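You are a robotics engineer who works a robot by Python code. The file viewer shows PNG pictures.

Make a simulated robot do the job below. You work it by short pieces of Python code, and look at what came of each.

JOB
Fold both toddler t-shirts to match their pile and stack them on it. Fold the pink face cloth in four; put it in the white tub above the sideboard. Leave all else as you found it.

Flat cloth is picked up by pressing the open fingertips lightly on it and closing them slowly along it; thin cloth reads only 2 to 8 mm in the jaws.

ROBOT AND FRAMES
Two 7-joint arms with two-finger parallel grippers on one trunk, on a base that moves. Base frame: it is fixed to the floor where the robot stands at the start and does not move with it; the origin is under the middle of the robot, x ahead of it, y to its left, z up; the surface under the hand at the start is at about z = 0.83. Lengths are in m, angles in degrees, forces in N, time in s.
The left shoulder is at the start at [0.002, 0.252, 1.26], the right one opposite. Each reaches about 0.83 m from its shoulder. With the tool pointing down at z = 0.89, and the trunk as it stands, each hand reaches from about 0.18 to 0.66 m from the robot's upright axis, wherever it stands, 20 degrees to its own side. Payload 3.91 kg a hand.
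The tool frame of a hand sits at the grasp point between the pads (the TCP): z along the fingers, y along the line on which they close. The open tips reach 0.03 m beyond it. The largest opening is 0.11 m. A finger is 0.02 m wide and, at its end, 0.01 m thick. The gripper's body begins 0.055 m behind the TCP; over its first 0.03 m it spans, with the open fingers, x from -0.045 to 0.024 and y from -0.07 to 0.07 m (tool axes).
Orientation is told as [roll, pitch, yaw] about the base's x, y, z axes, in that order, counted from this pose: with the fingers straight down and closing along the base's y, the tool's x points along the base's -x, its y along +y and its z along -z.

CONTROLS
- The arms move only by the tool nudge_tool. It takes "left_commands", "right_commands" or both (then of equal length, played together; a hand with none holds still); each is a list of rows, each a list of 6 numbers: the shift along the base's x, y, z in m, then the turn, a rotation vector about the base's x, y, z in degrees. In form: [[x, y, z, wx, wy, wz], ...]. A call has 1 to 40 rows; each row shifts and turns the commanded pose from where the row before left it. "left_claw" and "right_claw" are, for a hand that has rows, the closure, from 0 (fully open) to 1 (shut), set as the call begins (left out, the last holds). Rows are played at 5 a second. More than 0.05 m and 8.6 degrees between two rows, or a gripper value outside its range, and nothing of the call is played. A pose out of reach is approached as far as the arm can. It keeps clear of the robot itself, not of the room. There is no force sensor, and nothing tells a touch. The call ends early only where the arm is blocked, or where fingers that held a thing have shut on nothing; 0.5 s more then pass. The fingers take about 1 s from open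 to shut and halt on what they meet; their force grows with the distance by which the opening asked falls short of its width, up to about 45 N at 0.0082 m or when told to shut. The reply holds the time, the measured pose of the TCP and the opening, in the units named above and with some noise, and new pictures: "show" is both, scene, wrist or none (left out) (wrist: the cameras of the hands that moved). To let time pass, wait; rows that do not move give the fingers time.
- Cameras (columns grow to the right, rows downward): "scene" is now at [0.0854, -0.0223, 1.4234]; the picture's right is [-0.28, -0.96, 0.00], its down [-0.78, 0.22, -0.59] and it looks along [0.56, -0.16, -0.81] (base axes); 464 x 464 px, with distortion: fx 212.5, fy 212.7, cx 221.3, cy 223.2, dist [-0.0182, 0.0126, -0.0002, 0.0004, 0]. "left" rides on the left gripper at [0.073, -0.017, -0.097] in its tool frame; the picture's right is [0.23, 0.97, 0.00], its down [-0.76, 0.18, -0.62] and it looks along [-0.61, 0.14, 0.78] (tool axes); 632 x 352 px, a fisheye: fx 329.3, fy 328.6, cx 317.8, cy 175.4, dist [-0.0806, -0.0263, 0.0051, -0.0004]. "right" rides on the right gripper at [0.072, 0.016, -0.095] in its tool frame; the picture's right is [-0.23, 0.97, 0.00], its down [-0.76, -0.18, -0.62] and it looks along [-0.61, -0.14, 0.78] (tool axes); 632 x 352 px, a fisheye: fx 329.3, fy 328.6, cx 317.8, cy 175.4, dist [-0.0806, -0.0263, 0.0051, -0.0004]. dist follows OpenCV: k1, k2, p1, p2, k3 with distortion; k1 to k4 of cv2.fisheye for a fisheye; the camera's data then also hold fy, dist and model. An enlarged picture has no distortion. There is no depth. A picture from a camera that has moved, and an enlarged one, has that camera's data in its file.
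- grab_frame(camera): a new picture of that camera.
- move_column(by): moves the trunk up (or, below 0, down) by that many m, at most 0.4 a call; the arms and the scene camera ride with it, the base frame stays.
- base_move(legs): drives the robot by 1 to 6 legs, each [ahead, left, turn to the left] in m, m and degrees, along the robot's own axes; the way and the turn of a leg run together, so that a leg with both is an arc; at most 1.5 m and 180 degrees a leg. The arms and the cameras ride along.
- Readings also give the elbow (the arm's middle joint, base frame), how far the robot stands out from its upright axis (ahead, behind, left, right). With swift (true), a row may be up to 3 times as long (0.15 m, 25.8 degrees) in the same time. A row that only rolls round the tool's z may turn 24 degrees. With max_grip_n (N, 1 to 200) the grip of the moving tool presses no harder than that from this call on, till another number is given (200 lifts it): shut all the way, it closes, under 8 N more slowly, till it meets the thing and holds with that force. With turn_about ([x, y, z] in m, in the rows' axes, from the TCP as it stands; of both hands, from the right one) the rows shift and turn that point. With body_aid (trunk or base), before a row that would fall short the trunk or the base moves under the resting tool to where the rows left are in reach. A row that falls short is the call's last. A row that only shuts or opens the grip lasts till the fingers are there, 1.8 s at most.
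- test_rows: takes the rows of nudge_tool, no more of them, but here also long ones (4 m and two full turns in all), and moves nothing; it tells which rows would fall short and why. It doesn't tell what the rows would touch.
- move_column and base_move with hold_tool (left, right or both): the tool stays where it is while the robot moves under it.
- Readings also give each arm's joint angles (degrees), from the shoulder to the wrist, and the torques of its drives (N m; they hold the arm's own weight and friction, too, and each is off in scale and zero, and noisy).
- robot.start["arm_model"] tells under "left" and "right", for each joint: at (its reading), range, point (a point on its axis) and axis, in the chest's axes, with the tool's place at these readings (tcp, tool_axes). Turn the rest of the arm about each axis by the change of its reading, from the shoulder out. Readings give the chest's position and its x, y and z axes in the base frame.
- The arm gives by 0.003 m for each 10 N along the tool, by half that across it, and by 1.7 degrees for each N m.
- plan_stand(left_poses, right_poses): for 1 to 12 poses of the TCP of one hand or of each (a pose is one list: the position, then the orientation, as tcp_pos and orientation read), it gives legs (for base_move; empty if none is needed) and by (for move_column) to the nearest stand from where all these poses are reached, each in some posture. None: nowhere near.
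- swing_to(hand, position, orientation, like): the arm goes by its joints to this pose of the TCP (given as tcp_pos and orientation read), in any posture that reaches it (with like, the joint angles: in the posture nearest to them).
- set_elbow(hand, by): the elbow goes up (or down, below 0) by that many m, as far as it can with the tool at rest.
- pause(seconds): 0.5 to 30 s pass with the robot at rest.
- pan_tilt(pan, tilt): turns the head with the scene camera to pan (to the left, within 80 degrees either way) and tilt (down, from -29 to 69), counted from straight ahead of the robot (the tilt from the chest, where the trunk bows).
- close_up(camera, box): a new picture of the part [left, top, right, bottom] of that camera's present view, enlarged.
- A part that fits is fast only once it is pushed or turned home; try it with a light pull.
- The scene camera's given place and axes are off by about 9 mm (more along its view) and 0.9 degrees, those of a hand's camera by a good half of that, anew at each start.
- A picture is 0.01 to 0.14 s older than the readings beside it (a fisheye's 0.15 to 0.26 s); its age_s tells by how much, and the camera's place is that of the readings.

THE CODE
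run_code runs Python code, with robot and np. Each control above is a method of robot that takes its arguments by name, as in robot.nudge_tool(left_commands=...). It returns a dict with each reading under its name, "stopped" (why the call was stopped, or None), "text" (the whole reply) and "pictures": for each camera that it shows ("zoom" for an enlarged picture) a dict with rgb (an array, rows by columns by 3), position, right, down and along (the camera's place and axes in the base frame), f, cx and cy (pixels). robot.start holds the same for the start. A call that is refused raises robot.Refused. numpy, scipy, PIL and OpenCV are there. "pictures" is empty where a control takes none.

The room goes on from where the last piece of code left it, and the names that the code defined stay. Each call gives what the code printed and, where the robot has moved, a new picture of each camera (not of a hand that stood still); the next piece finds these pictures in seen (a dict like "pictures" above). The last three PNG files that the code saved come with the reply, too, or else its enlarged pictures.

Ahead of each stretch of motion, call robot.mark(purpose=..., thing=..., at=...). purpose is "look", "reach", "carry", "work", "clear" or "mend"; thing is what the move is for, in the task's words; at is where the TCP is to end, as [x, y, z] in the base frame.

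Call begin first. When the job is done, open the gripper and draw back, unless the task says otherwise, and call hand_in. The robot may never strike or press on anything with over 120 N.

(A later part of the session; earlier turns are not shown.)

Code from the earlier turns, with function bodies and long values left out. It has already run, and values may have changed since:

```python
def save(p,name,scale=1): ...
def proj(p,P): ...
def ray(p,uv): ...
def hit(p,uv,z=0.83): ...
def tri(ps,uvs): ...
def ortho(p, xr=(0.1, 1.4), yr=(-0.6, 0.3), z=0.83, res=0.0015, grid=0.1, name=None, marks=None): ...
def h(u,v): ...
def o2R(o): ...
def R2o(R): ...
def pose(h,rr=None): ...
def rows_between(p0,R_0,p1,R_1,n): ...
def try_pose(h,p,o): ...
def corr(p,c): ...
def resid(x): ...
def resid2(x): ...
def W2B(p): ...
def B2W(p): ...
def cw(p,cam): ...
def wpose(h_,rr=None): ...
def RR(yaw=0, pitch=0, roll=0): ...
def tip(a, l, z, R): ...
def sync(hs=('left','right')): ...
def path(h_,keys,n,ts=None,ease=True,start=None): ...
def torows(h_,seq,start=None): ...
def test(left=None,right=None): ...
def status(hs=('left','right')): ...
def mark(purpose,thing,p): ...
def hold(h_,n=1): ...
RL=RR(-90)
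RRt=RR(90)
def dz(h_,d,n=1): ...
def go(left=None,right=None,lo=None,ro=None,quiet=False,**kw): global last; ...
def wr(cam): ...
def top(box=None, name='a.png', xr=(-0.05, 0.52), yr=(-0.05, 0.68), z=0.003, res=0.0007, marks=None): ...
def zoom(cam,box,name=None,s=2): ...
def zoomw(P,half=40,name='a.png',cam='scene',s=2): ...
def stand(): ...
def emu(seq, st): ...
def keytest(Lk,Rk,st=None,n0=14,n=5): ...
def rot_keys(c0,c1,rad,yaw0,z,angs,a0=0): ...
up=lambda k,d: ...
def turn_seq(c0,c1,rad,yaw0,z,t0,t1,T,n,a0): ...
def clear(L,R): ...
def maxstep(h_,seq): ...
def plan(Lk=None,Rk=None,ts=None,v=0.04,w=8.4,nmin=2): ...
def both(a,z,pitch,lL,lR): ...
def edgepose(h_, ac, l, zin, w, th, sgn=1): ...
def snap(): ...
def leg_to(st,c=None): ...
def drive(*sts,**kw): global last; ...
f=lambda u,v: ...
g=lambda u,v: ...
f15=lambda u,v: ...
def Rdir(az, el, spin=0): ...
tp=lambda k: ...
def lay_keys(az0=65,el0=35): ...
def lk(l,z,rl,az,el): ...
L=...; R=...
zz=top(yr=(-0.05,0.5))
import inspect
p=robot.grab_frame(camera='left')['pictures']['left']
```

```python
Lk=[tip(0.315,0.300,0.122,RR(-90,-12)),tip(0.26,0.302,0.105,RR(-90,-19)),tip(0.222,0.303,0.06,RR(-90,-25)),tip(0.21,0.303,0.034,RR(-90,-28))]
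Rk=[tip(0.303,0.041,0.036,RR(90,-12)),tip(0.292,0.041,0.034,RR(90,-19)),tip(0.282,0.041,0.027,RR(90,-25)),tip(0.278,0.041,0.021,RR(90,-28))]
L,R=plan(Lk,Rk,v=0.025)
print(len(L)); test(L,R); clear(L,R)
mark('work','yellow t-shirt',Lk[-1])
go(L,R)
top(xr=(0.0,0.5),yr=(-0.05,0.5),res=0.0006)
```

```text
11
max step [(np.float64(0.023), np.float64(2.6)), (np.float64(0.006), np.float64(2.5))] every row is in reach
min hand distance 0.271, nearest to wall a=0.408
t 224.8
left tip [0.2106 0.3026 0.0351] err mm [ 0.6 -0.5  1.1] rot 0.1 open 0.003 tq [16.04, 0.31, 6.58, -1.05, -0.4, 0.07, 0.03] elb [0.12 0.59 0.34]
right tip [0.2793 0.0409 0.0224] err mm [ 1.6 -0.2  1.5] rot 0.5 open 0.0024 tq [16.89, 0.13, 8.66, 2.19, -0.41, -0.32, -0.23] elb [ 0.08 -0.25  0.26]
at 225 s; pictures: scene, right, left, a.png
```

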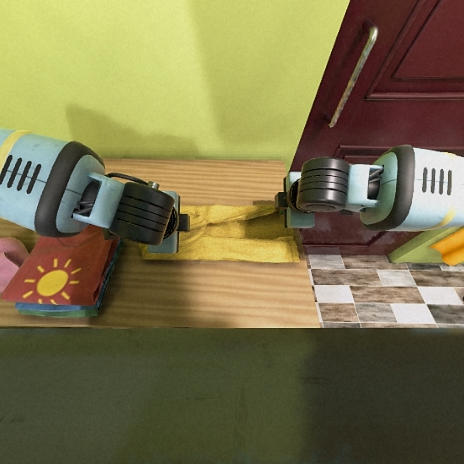

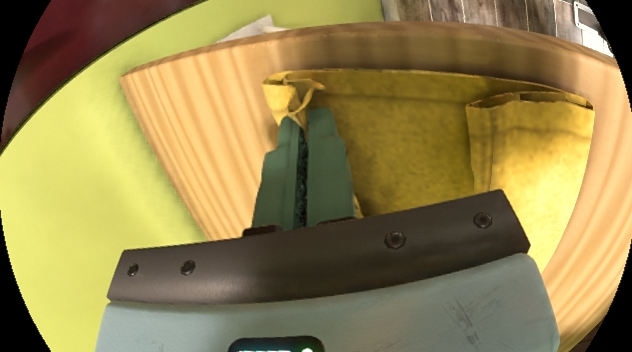

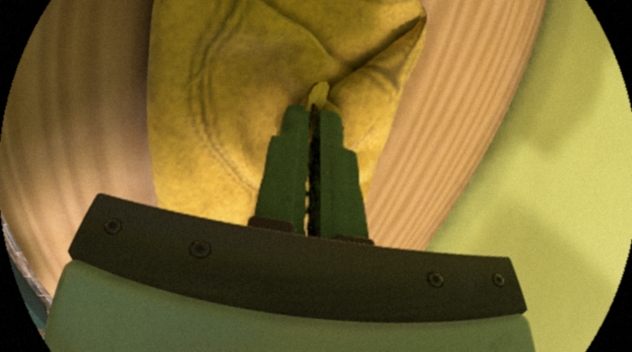

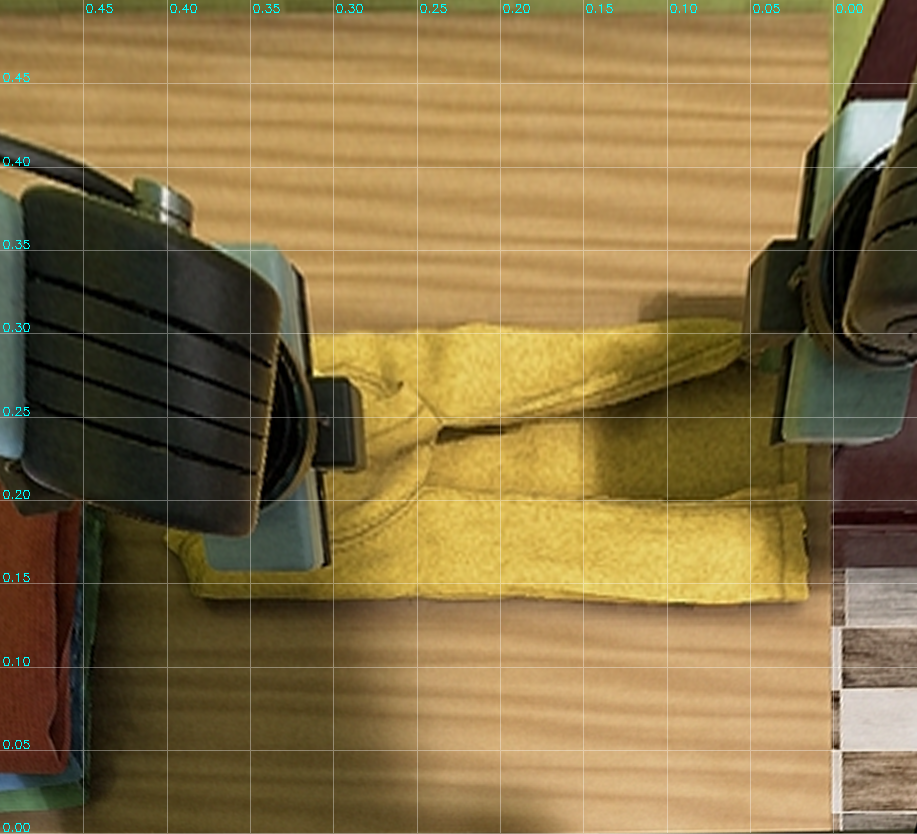

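```python
zoom('right',[200,20,420,240],'a.png',1)
zoom('left',[180,0,460,280],'b.png',1)
```

```text
at 225 s; pictures: a.png, b.png
```

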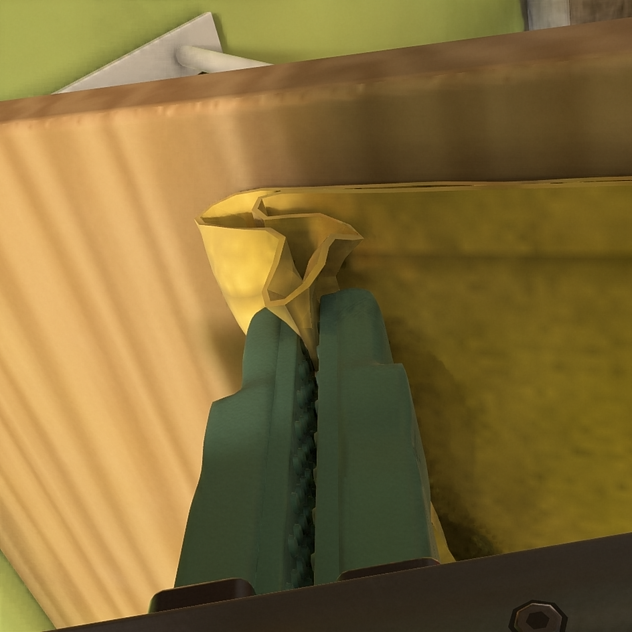

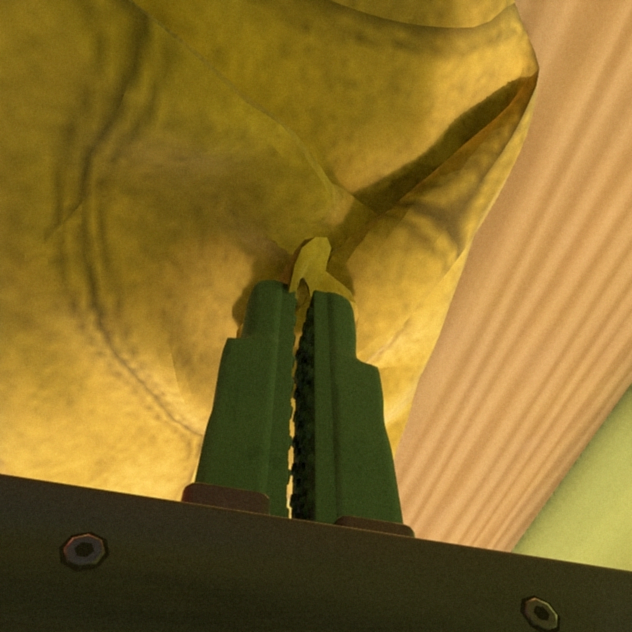

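```python
Lk=[tip(0.210,0.303,0.022,RR(-90,-28))]
Rk=[tip(0.271,0.041,0.013,RR(90,-28))]
L,R=plan(Lk,Rk,v=0.02); go(L,R,quiet=True)
mark('clear','yellow t-shirt',tip(0.16,0.303,0.07,RR(-90,-6)))
go([[0]*6]*2,[[0]*6]*2,lo=0.018,ro=0.018,quiet=True)
Lk=[tip(0.193,0.303,0.019,RR(-90,-18)),tip(0.170,0.303,0.020,RR(-90,-7)),tip(0.158,0.305,0.045,RR(-90,-3)),tip(0.16,0.32,0.085,RR(-90,0))]
Rk=[tip(0.254,0.041,0.010,RR(90,-18)),tip(0.230,0.041,0.011,RR(90,-7)),tip(0.218,0.041,0.04,RR(90,-3)),tip(0.22,0.055,0.085,RR(90,0))]
L,R=plan(Lk,Rk,v=0.025)
test(L,R)
go(L,R)
top(xr=(0.0,0.5),yr=(-0.05,0.5),res=0.0006)
```

```text
Traceback (most recent call last):
  File "code98", line 5, in <module>
    go([[0]*6]*2,[[0]*6]*2,lo=0.018,ro=0.018,quiet=True)
    ~~^^^^^^^^^^^^^^^^^^^^^^^^^^^^^^^^^^^^^^^^^^^^^^^^^^
  File "code17", line 7, in go
    if left: kw['left_commands']=torows('left',left)
                                 ~~~~~~^^^^^^^^^^^^^
  File "code13", line 26, in torows
    for p,R in seq:
        ^^^
ValueError: too many values to unpack (expected 2)
at 226 s; pictures: scene, right, left
```

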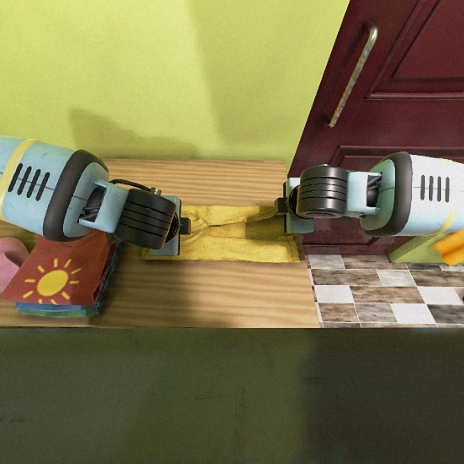

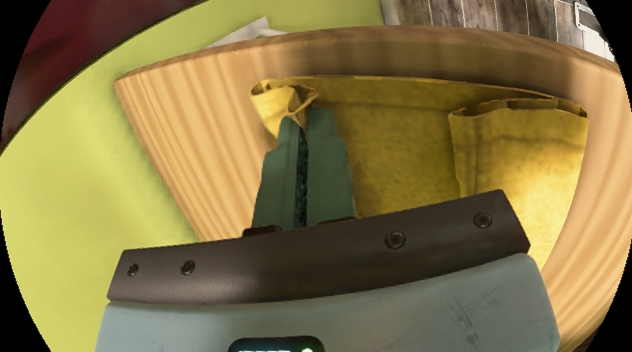

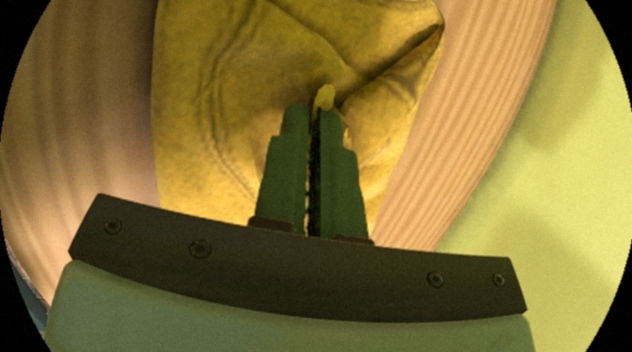

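```python
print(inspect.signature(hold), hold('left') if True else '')
```

```text
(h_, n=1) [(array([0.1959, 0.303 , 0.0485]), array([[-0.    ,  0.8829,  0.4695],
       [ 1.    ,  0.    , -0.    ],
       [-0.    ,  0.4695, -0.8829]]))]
at 226 s; pictures: none, as the robot has not moved
```

```python
mark('clear','yellow t-shirt',tip(0.16,0.32,0.085,RR(-90,0)))
go(hold('left',2),hold('right',2),lo=0.018,ro=0.018,quiet=True)
Lk=[tip(0.193,0.303,0.019,RR(-90,-18)),tip(0.170,0.303,0.020,RR(-90,-7)),tip(0.158,0.305,0.045,RR(-90,-3)),tip(0.18,0.335,0.085,RR(-90,0))]
Rk=[tip(0.254,0.041,0.010,RR(90,-18)),tip(0.230,0.041,0.011,RR(90,-7)),tip(0.218,0.041,0.04,RR(90,-3)),tip(0.22,0.055,0.085,RR(90,0))]
L,R=plan(Lk,Rk,v=0.025)
test(L,R)
go(L,R)
top(xr=(0.0,0.5),yr=(-0.05,0.5),res=0.0006)
```

```text
max step [(np.float64(0.022), np.float64(6.3)), (np.float64(0.023), np.float64(6.1))] every row is in reach
t 229.1
left tip [0.1802 0.334  0.0864] err mm [ 0.1 -0.9  1.4] rot 0.3 open 0.018 tq [16.61, 0.66, 6.78, -2.51, -0.16, 0.11, -0.02] elb [0.09 0.62 0.37]
right tip [0.2208 0.0548 0.0863] err mm [ 0.8 -0.2  1.3] rot 0.2 open 0.0183 tq [17.56, -0.76, 8.75, 1.21, -0.06, -0.39, -0.23] elb [ 0.1  -0.23  0.3 ]
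at 229 s; pictures: scene, right, left, a.png
```

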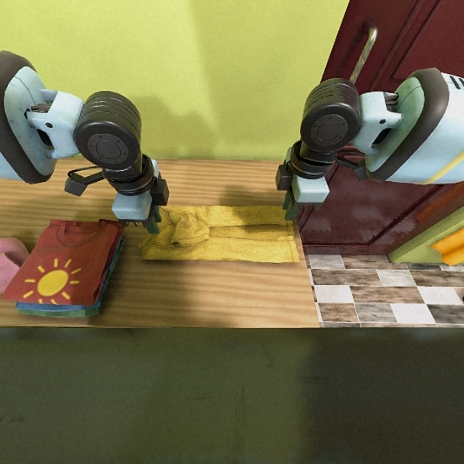

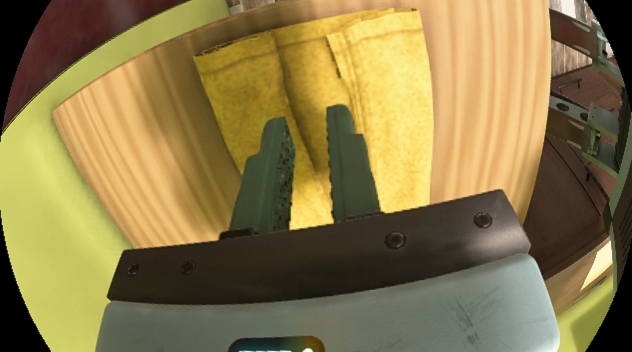

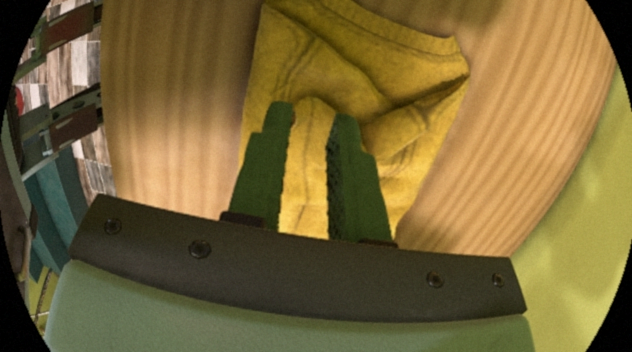

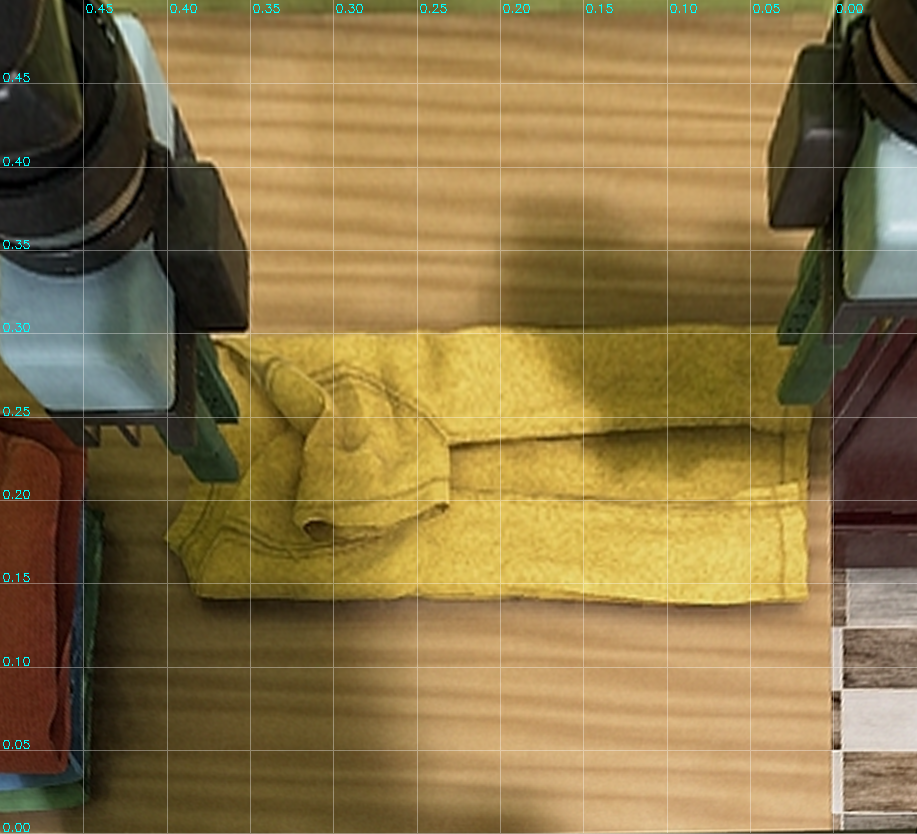

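```python
zoom('left',[220,0,500,260],'a.png',1.5)
zoomw((0.22,0.32,0.01),half=45,name='b.png',s=2)
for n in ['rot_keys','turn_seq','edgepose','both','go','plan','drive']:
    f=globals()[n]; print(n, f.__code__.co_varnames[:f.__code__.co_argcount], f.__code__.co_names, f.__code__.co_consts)
```

```text
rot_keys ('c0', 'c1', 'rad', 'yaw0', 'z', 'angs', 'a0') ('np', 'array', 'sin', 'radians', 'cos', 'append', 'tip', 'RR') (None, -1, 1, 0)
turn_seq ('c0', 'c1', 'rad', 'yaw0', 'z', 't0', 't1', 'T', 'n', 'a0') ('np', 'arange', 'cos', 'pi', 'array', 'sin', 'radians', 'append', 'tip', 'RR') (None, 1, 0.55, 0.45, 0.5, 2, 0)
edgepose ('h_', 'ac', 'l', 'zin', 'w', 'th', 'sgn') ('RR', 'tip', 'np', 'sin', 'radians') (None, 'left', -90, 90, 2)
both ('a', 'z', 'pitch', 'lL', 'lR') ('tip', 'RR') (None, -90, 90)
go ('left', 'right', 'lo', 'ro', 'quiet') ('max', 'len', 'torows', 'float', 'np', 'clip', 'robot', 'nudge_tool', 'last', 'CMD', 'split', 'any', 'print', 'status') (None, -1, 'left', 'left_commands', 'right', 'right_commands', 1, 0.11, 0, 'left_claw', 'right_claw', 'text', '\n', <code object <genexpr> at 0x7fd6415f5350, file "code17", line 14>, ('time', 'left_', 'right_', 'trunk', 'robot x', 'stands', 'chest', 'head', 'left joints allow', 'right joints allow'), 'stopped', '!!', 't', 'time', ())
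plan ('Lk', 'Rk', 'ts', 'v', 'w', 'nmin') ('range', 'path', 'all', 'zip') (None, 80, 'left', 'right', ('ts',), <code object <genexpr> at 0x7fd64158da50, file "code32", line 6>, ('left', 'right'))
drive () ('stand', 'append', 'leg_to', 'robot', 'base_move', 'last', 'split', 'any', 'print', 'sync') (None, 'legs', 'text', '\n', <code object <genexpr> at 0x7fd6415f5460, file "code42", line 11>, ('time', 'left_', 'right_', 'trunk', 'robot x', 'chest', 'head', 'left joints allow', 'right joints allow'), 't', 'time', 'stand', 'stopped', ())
at 229 s; pictures: a.png, b.png
```

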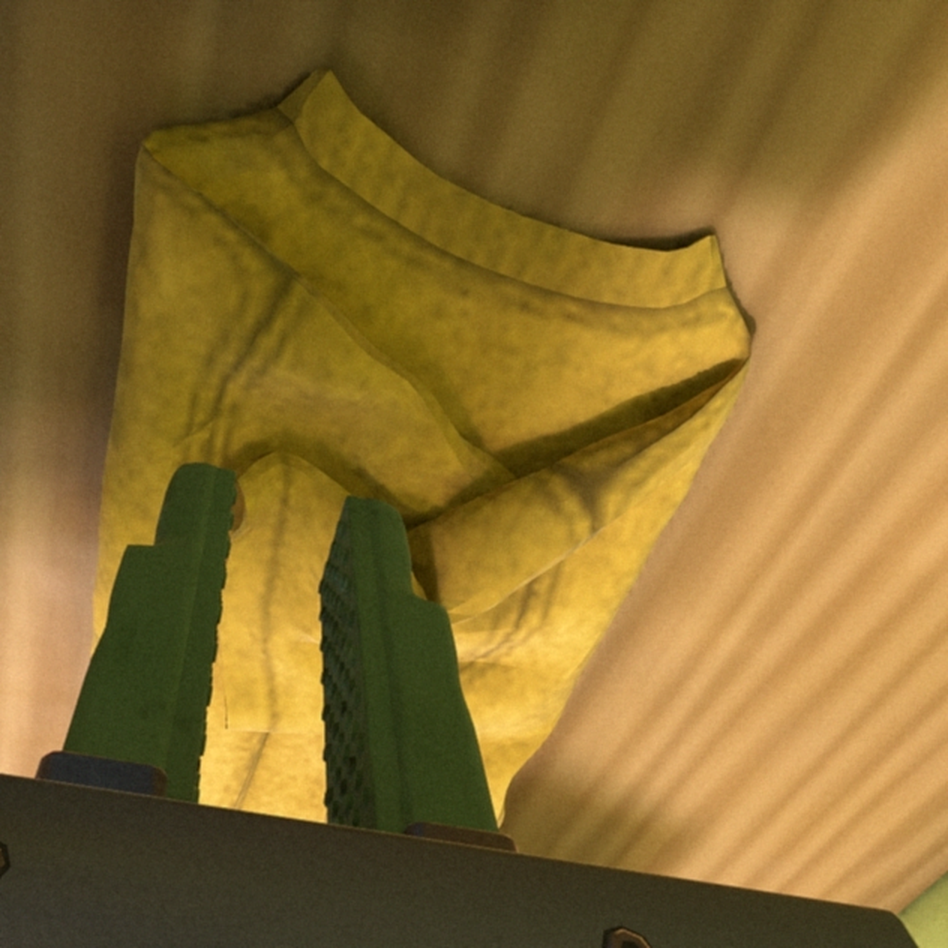

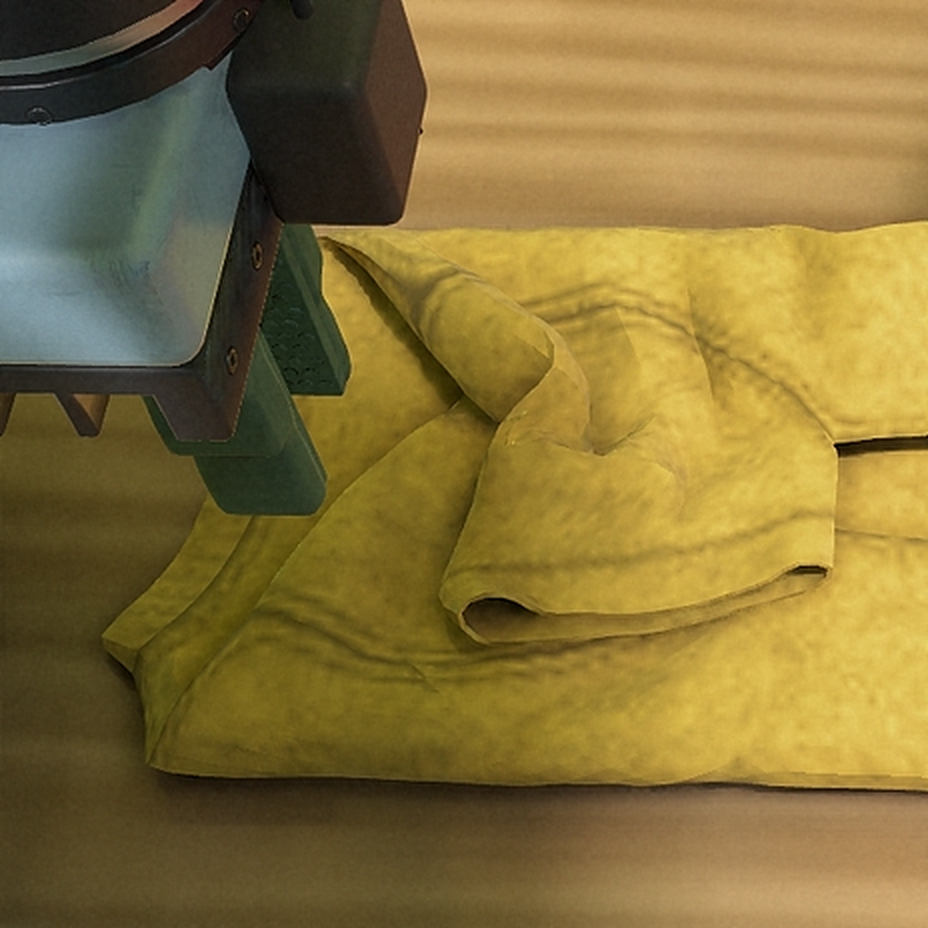

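```python
c0=np.array([0.2215,0.207]); c1=np.array([0.222,0.235])
print(rot_keys(c0,c1,0.132,-90,0.004,[0,45,90],0))
zL,zR=0.0045,0.003
Lk=[tip(0.2215,0.339,0.04,RL),tip(0.2215,0.339,zL,RL)]
Rk=[tip(0.2215,0.075,0.04,RRt),tip(0.2215,0.075,zR,RRt)]
L0,R0=plan(Lk,Rk,v=0.025)
L=turn_seq(c0,c1,0.132,-90,zL,0,90,90,18,0); R=turn_seq(c0,c1,-0.132,90,zR,0,90,90,18,0)
print(L[0][0],L[-1][0],R[0][0],R[-1][0])
test(L0+L,R0+R); clear(L0+L,R0+R)
print(stand())
```

```text
[(array([0.2215, 0.339 , 0.034 ]), array([[-0.,  1.,  0.],
       [ 1.,  0.,  0.],
       [ 0.,  0., -1.]])), (array([0.1284, 0.3143, 0.034 ]), array([[-0.7071,  0.7071,  0.    ],
       [ 0.7071,  0.7071,  0.    ],
       [ 0.    ,  0.    , -1.    ]])), (array([0.09 , 0.235, 0.034]), array([[-1.,  0.,  0.],
       [ 0.,  1.,  0.],
       [ 0.,  0., -1.]]))]
Traceback (most recent call last):
  File "code102", line 7, in <module>
    L=turn_seq(c0,c1,0.132,-90,zL,0,90,90,18,0); R=turn_seq(c0,c1,-0.132,90,zR,0,90,90,18,0)
  File "code29", line 6, in turn_seq
    o.append(tip(c[0]+d[0],c[1]+d[1],z,RR(yaw0+t+a0)))
                                       ~~^^^^^^^^^^^
  File "code13", line 5, in RR
    return Rot.from_euler('y',pitch,degrees=True).as_matrix()@Rot.from_euler('x',roll,degrees=True).as_matrix()@Rot.from_euler('z',yaw,degrees=True).as_matrix()@R0
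           ~~~~~~~~~~~~~~~~~~~~~~~~~~~~~~~~~~~~~~~~~~~~~~~~~~~~~~~~~~~~~~~~~~~~~~~~~~~~~~~~~~~~~~~~~~~~~~~~~~~~~~~~~~~~~~~~~~~~~~~~~~~~~~~~~~~~~~~~~~~~~~~~~~~~~^~~
ValueError: setting an array element with a sequence. The requested array has an inhomogeneous shape after 3 dimensions. The detected shape was (5, 2, 3) + inhomogeneous part.
at 229 s; pictures: none, as the robot has not moved
```

```python
R0=np.diag([-1.,1.,-1.])
import types
used=set()
for n,f in list(globals().items()):
    if isinstance(f,types.FunctionType):
        used|=set(f.__code__.co_names)
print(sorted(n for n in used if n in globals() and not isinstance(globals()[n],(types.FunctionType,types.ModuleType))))
La,Ra=plan(Lk,Rk,v=0.025)
L=turn_seq(c0,c1,0.132,-90,zL,0,90,90,18,0); R=turn_seq(c0,c1,-0.132,90,zR,0,90,90,18,0)
print(L[0][0],L[-1][0],R[0][0],R[-1][0])
test(La+L,Ra+R); clear(La+L,Ra+R)
print(stand())
```

```text
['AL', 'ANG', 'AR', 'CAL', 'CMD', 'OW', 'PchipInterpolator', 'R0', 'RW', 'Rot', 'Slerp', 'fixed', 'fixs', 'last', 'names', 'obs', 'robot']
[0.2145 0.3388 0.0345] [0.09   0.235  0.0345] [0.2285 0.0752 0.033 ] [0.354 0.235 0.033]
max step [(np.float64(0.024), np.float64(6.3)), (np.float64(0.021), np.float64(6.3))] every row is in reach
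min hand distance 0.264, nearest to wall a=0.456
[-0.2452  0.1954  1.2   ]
at 229 s; pictures: scene
```

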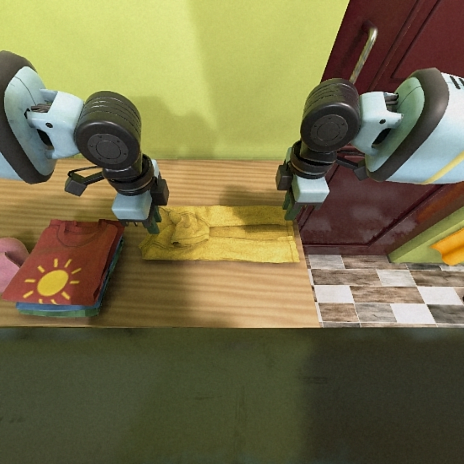

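```python
zL,zR=0.0045,0.0035
Lk=[tip(0.2215,0.341,0.045,RL),tip(0.2215,0.341,zL,RL)]
Rk=[tip(0.2215,0.077,0.045,RRt),tip(0.2215,0.077,zR,RRt)]
La,Ra=plan(Lk,Rk,v=0.02)
mark('reach','yellow t-shirt',Lk[-1])
go(La,Ra,lo=0.10,ro=0.10)
```

```text
t 230.8
left tip [0.2212 0.3406 0.0063] err mm [-0.3 -0.3  1.8] rot 0.2 open 0.1005 tq [16.55, 0.78, 6.89, -1.33, -0.12, 0.28, 0.02] elb [0.11 0.61 0.33]
right tip [0.2228 0.0767 0.0062] err mm [ 1.4 -0.2  2.7] rot 0.2 open 0.0996 tq [15.98, -0.88, 7.87, 1.6, -0.1, -0.26, -0.21] elb [ 0.11 -0.21  0.26]
at 231 s; pictures: scene, right, left
```

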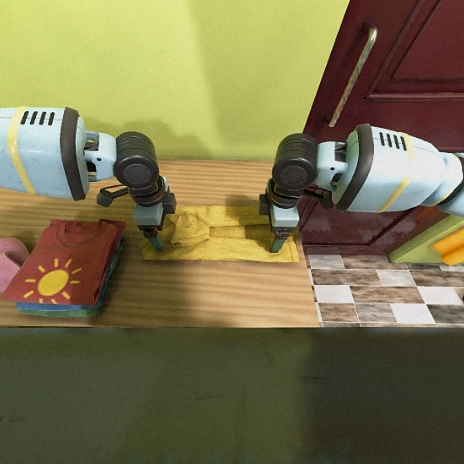

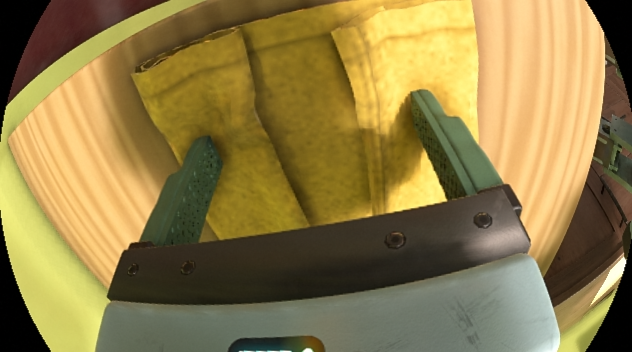

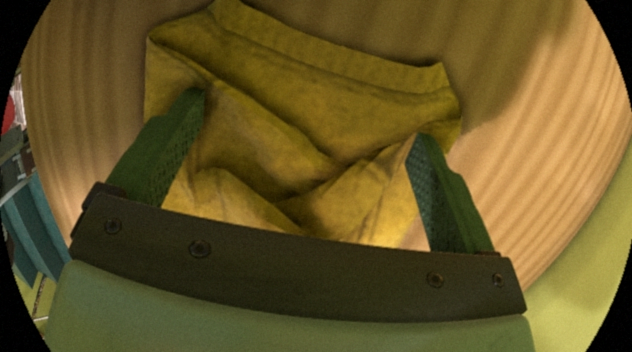

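```python
c0=np.array([0.2215,0.209]); c1=np.array([0.222,0.235])
zL,zR=0.0025,0.003
L=[tip(0.2215,0.341,zL,RL)]+turn_seq(c0,c1,0.132,-90,zL,0,35,90,8,0)
R=[tip(0.2215,0.077,zR,RRt)]+turn_seq(c0,c1,-0.132,90,zR,0,35,90,8,0)
mark('work','yellow t-shirt',tip(0.09,0.235,zL,RR(0)))
go(L,R)
top(xr=(0.0,0.5),yr=(-0.05,0.5),res=0.0006)
```

```text
t 233.1
left tip [0.1462 0.3211 0.005 ] err mm [ 0.3 -0.1  2.5] rot 0.5 open 0.1005 tq [14.05, 0.2, 5.95, -0.07, 0.08, 0.25, 0.02] elb [0.11 0.61 0.32]
right tip [0.2987 0.1045 0.0057] err mm [ 1.5 -0.1  2.7] rot 0.4 open 0.0996 tq [18.55, -0.85, 8.12, 1.9, -0.21, -0.26, -0.18] elb [ 0.13 -0.15  0.27]
at 233 s; pictures: scene, right, left, a.png
```

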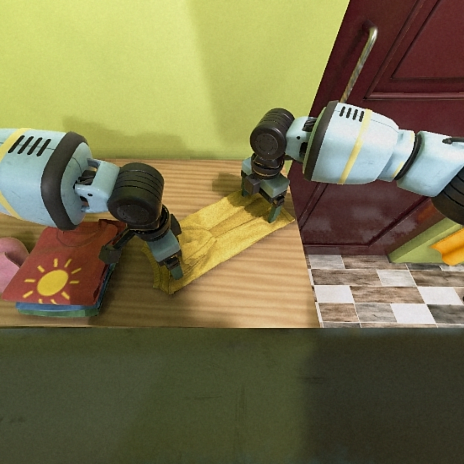

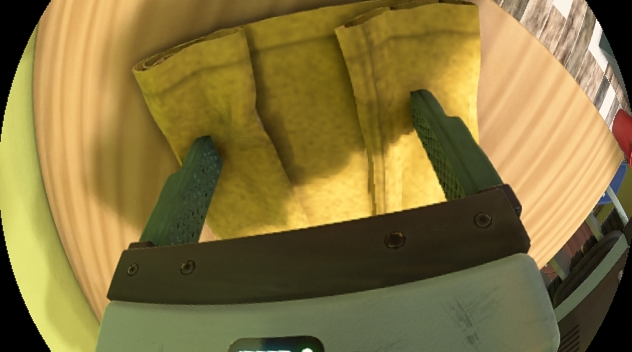

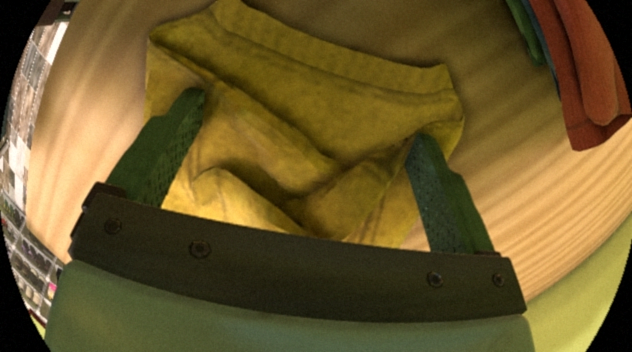

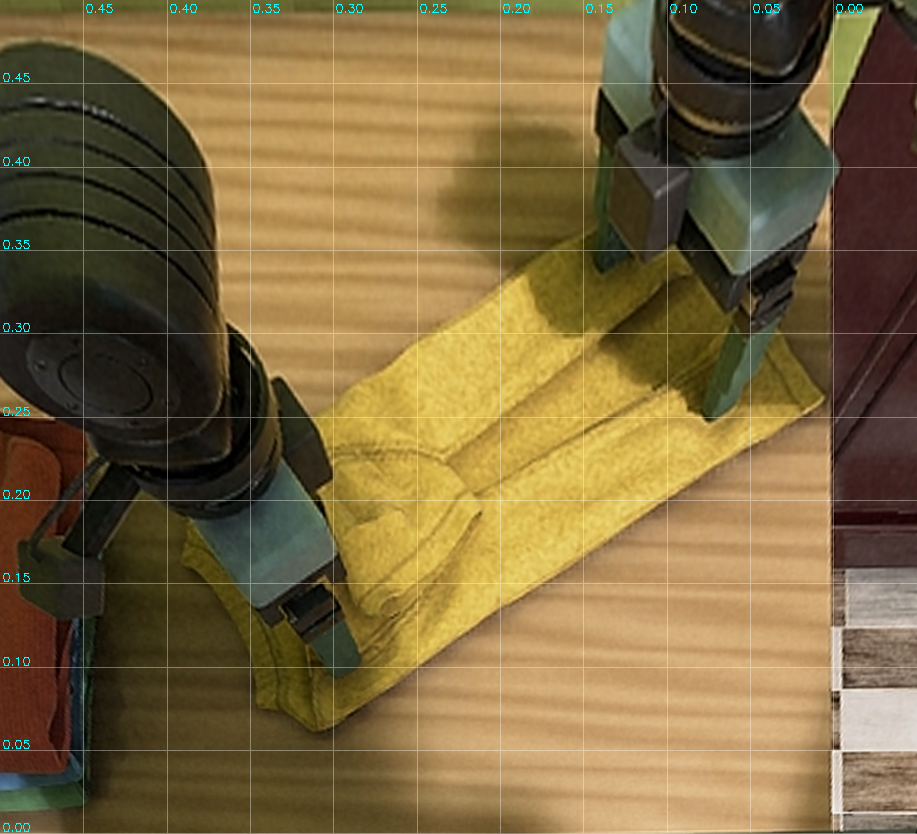

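```python
L=turn_seq(c0,c1,0.132,-90,zL,35,90,90,11,0)
R=turn_seq(c0,c1,-0.132,90,zR,35,90,90,11,0)
go(L,R)
top(xr=(0.0,0.5),yr=(-0.05,0.5),res=0.0006)
```

```text
t 238.2
left tip [0.0897 0.2347 0.0052] err mm [-0.2 -0.4  2.7] rot 0.4 open 0.1005 tq [14.15, 0.32, 6.35, -0.91, -0.06, 0.4, 0.13] elb [0.14 0.53 0.29]
right tip [0.3557 0.2348 0.0048] err mm [ 1.7 -0.1  1.8] rot 0.2 open 0.0996 tq [19.97, -2.95, 5.96, 1.96, 0.13, -0.21, -0.17] elb [0.14 0.02 0.27]
at 238 s; pictures: scene, right, left, a.png
```

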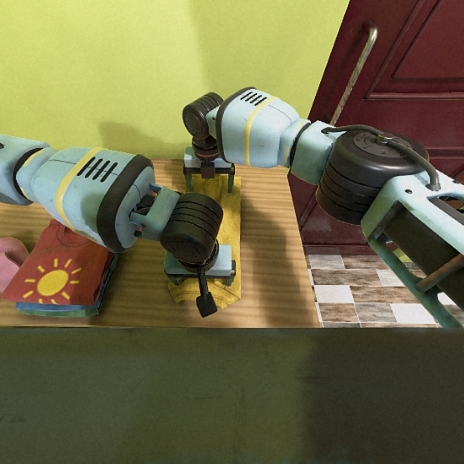

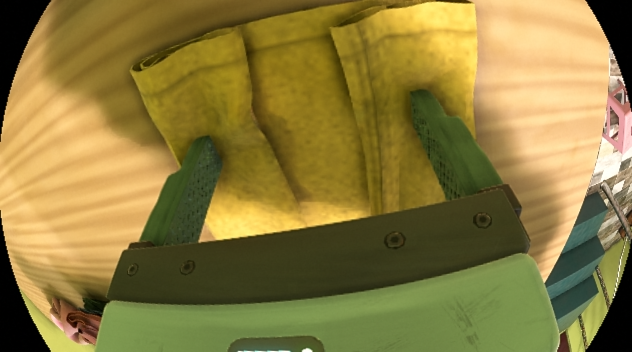

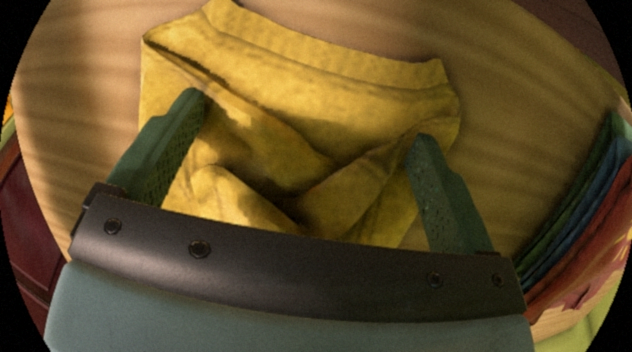

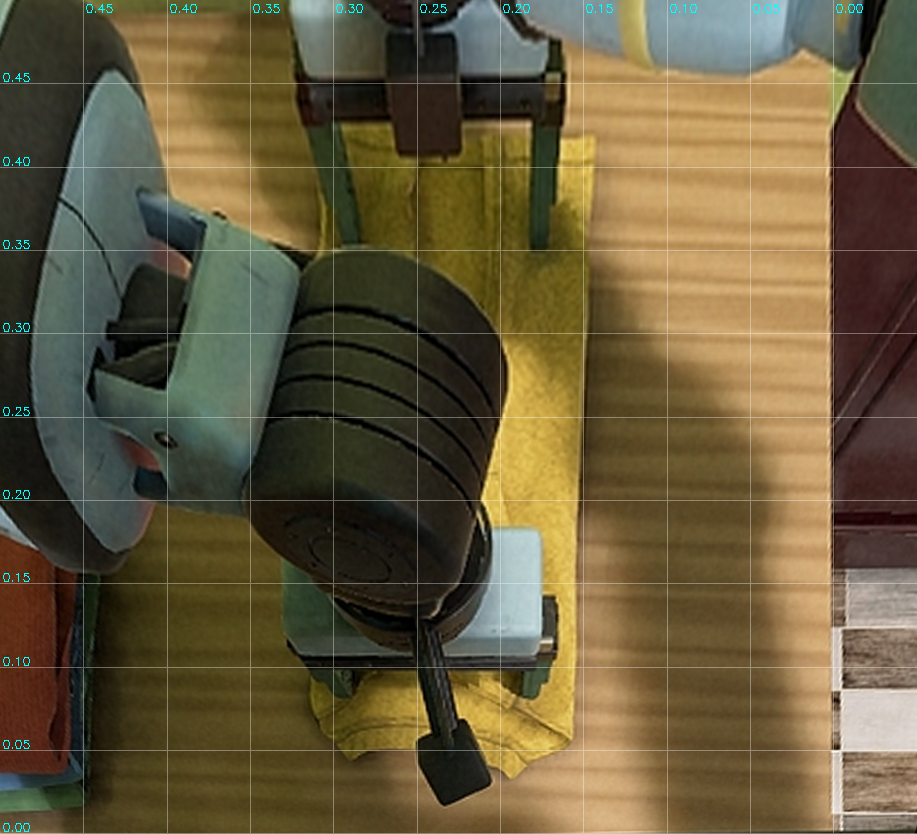

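```python
pr=wr('right'); pl=wr('left')
print(type(pr), pr.keys() if isinstance(pr,dict) else '')
for uv in [(131,66),(475,3),(243,26),(330,22)]: print('R',hit(pr,uv,0.005))
for uv in [(142,38),(218,0),(443,60),(460,92)]: print('L',hit(pl,uv,0.004))
```

```text
<class 'dict'> dict_keys(['position', 'right', 'down', 'along', 'f', 'cx', 'cy', 'fy', 'dist', 'model', 'age_s', 'rgb'])
R [[ 1.26  -0.081  0.005]]
R [[ 0.0999 -0.1712  0.005 ]]
R [[ 0.8266 -0.1186  0.005 ]]
R [[ 0.5696 -0.0951  0.005 ]]
L [[ 0.0521 -0.2485  0.004 ]]
L [[ 0.293  -0.0724  0.004 ]]
L [[ 1.0142 -0.011   0.004 ]]
L [[ 1.1307 -0.0847  0.004 ]]
at 238 s; pictures: none, as the robot has not moved
```

```python
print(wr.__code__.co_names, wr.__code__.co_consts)
pr=cw(robot.grab_frame(camera='right')['pictures']['right'],'right'); pl=cw(robot.grab_frame(camera='left')['pictures']['left'],'left')
for uv in [(131,66),(475,3),(243,26),(330,22)]: print('R',hit(pr,uv,0.005))
for uv in [(142,38),(218,0),(443,60),(460,92)]: print('L',hit(pl,uv,0.004))
```

```text
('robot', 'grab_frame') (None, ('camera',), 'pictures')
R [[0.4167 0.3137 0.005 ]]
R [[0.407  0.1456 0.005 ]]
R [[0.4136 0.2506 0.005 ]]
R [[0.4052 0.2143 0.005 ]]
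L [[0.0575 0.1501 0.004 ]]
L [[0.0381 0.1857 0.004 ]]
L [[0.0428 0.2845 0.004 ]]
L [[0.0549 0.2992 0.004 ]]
at 238 s; pictures: none, as the robot has not moved
```

```python
lL,lR=0.294,0.164
Lk=[tip(0.09,0.235,0.04,RR(0)),tip(0.20,0.29,0.07,RR(-42)),tip(0.34,0.31,0.06,RR(-82)),tip(0.399,lL,0.022,RL)]
Rk=[tip(0.354,0.235,0.04,RR(178)),tip(0.36,0.17,0.06,RR(136)),tip(0.385,0.15,0.05,RR(98)),tip(0.399,lR,0.022,RRt)]
L,R=plan(Lk,Rk,v=0.045)
print(len(L)); test(L,R); clear(L,R)
```

```text
17
max step [(np.float64(0.029), np.float64(7.8)), (np.float64(0.017), np.float64(8.4))] every row is in reach
min hand distance 0.130, nearest to wall a=0.469
at 238 s; pictures: scene
```

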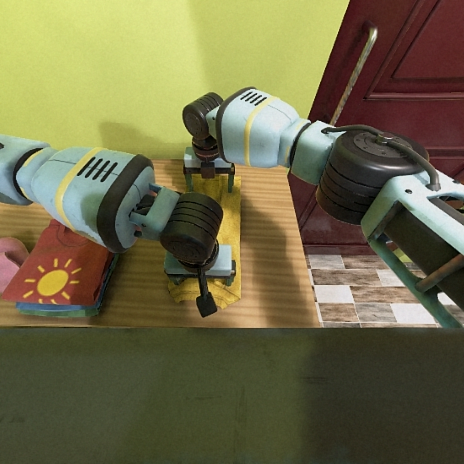

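```python
mark('reach','yellow t-shirt',tip(0.399,lL,0.003,RL))
print([round(x[0][2]-0.03,3) for x in L[:6]])
go(L[:3],R[:3],quiet=True)
go(L[3:],R[3:],lo=0.04,ro=0.04)
top(xr=(0.0,0.5),yr=(-0.05,0.5),res=0.0006)
```

```text
[np.float64(0.03), np.float64(0.044), np.float64(0.051), np.float64(0.058), np.float64(0.063), np.float64(0.067)]
t 242.6
left tip [0.3991 0.2936 0.0236] err mm [ 0.1 -0.3  1.6] rot 0.2 open 0.0405 tq [22.68, 0.04, 5.35, -2.19, 0.03, 0.05, -0.03] elb [0.14 0.46 0.29]
right tip [0.4009 0.1642 0.0233] err mm [2.  0.2 1.3] rot 0.2 open 0.0402 tq [22.34, -0.98, 5.38, 1.13, -0.11, -0.33, -0.13] elb [ 0.15 -0.01  0.28]
at 243 s; pictures: scene, right, left, a.png
```

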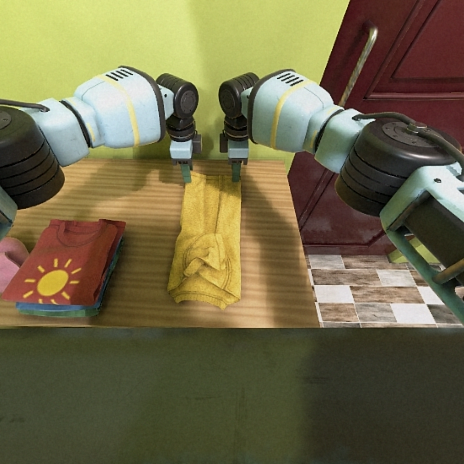

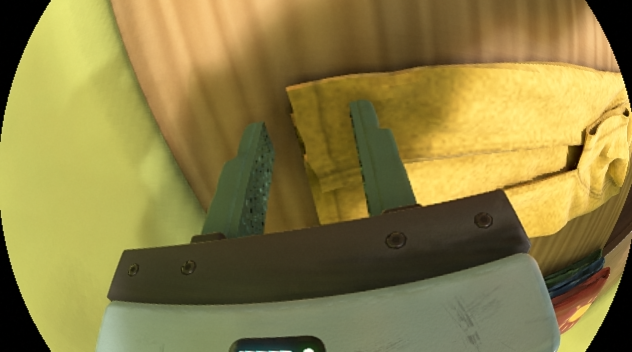

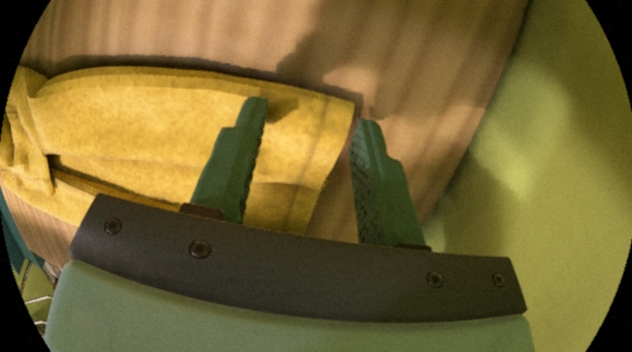

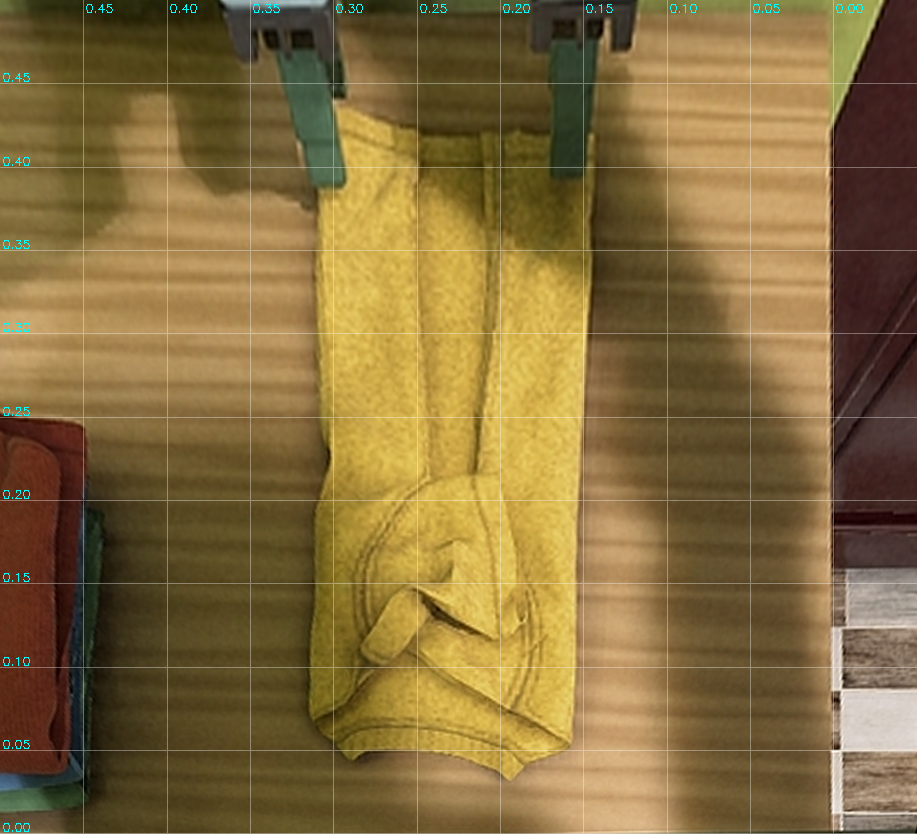

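```python
pr=cw(robot.grab_frame(camera='right')['pictures']['right'],'right'); pl=cw(robot.grab_frame(camera='left')['pictures']['left'],'left')
ps=cw(robot.grab_frame(camera='scene')['pictures']['scene'],'scene')
for z in [0.004,0.01]:
  for uv in [(287,87),(298,130),(320,222)]: print('R',hit(pr,uv,z))
  for uv in [(355,103),(340,150),(305,235)]: print('L',hit(pl,uv,z))
zoom('left',[200,40,420,260],'a.png',1.2)
zoom('right',[220,40,440,260],'b.png',1.2)
zoomw((0.39,0.23,0.01),half=40,name='c.png',s=2)
```

```text
R [[0.4104 0.1473 0.004 ]]
R [[0.4116 0.1742 0.004 ]]
R [[0.4164 0.2496 0.004 ]]
L [[0.4204 0.2999 0.004 ]]
L [[0.4205 0.27   0.004 ]]
L [[0.416  0.1957 0.004 ]]
R [[0.4092 0.1449 0.01  ]]
R [[0.4104 0.1709 0.01  ]]
R [[0.415  0.2433 0.01  ]]
L [[0.4189 0.3026 0.01  ]]
L [[0.4191 0.2739 0.01  ]]
L [[0.4148 0.2026 0.01  ]]
at 243 s; pictures: a.png, b.png, c.png
```

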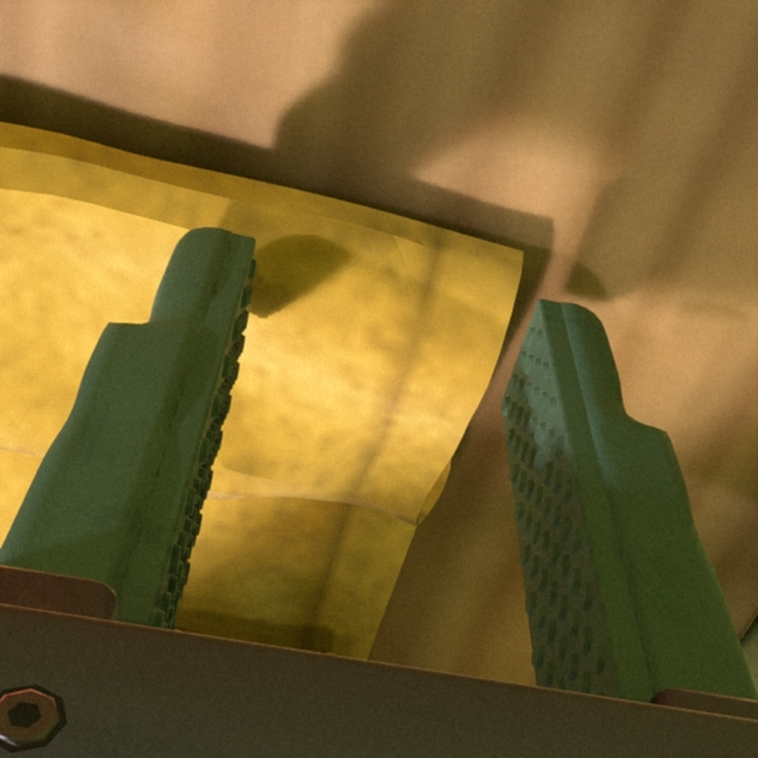

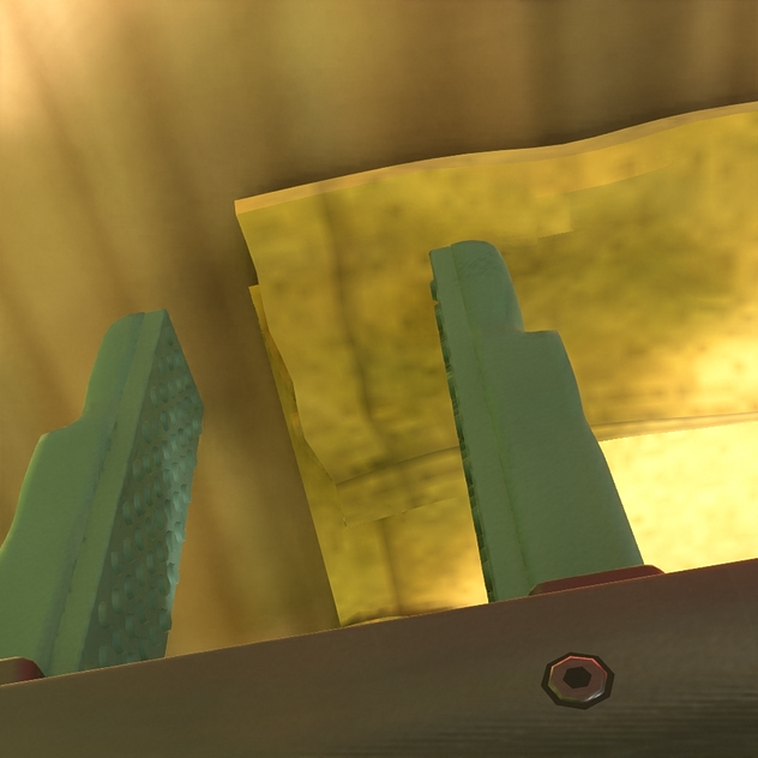

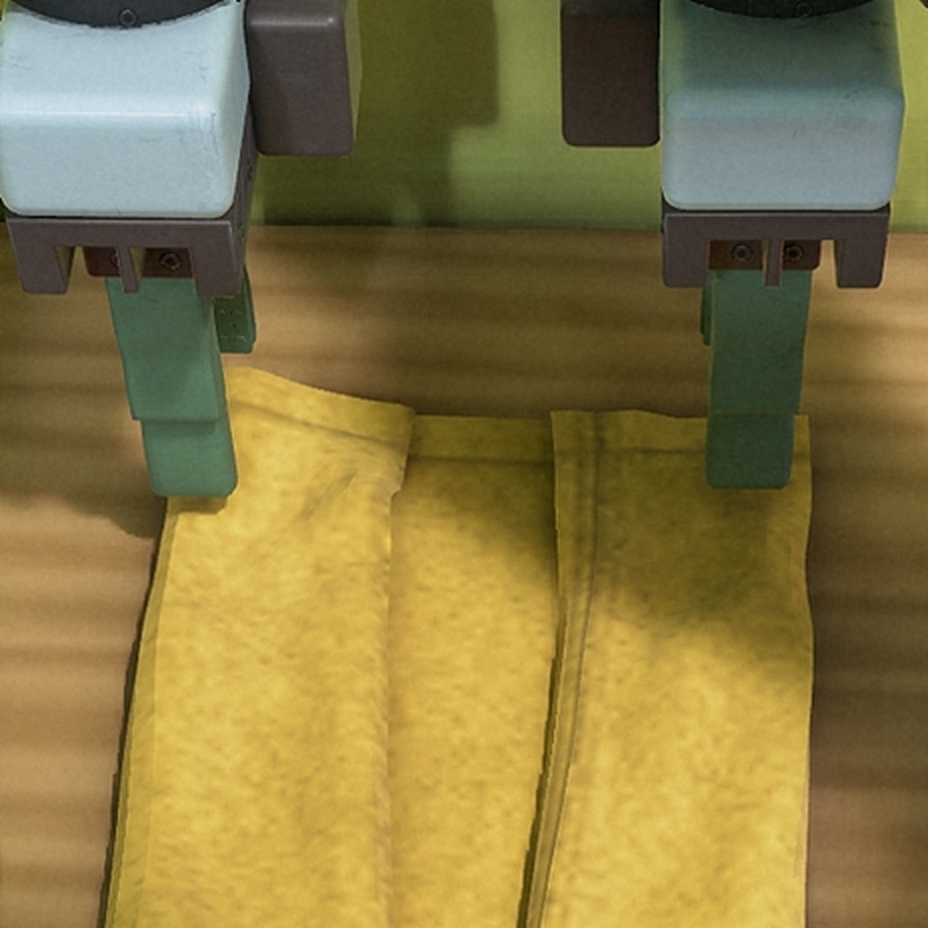

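```python
for s in [1,-1]:
    p,Rm=edgepose('left',0.4,0.3,0.004,0.04,5,s)
    t=p+0.03*Rm[:,2]
    print(s,t,Rm[:,2],[t+k*0.02*Rm[:,1] for k in (1,-1)])
```

```text
1 [0.4    0.3    0.0023] [ 0.0872  0.     -0.9962] [array([0.4199, 0.3   , 0.004 ]), array([0.3801, 0.3   , 0.0005])]
-1 [0.4    0.3    0.0023] [-0.0872  0.     -0.9962] [array([0.4199, 0.3   , 0.0005]), array([0.3801, 0.3   , 0.004 ])]
at 243 s; pictures: none, as the robot has not moved
```

```python
lL,lR=0.291,0.162
aL,aR=0.404,0.396
Lk=[tip(aL,lL,0.012,RR(-90,2)),edgepose('left',aL,lL,0.0028,0.04,3,-1)]
Rk=[tip(aR,lR,0.012,RR(90,2)),edgepose('right',aR,lR,0.0028,0.04,3,-1)]
L,R=plan(Lk,Rk,v=0.01); test(L,R); clear(L,R)
go(L,R)
```

```text
max step [(np.float64(0.008), np.float64(1.3)), (np.float64(0.008), np.float64(1.3))] every row is in reach
min hand distance 0.129, nearest to wall a=0.481
t 243.6
left tip [0.4036 0.2905 0.0037] err mm [-0.3 -0.6  2. ] rot 0.2 open 0.0405 tq [21.78, -0.2, 2.94, -1.15, 0.01, 0.22, 0.09] elb [0.14 0.42 0.28]
right tip [0.3972 0.1621 0.0035] err mm [1.3 0.  1.8] rot 0.4 open 0.0402 tq [22.22, -1.3, 4.34, 1.36, -0.14, -0.35, -0.16] elb [0.14 0.01 0.27]
at 244 s; pictures: scene, right, left
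```

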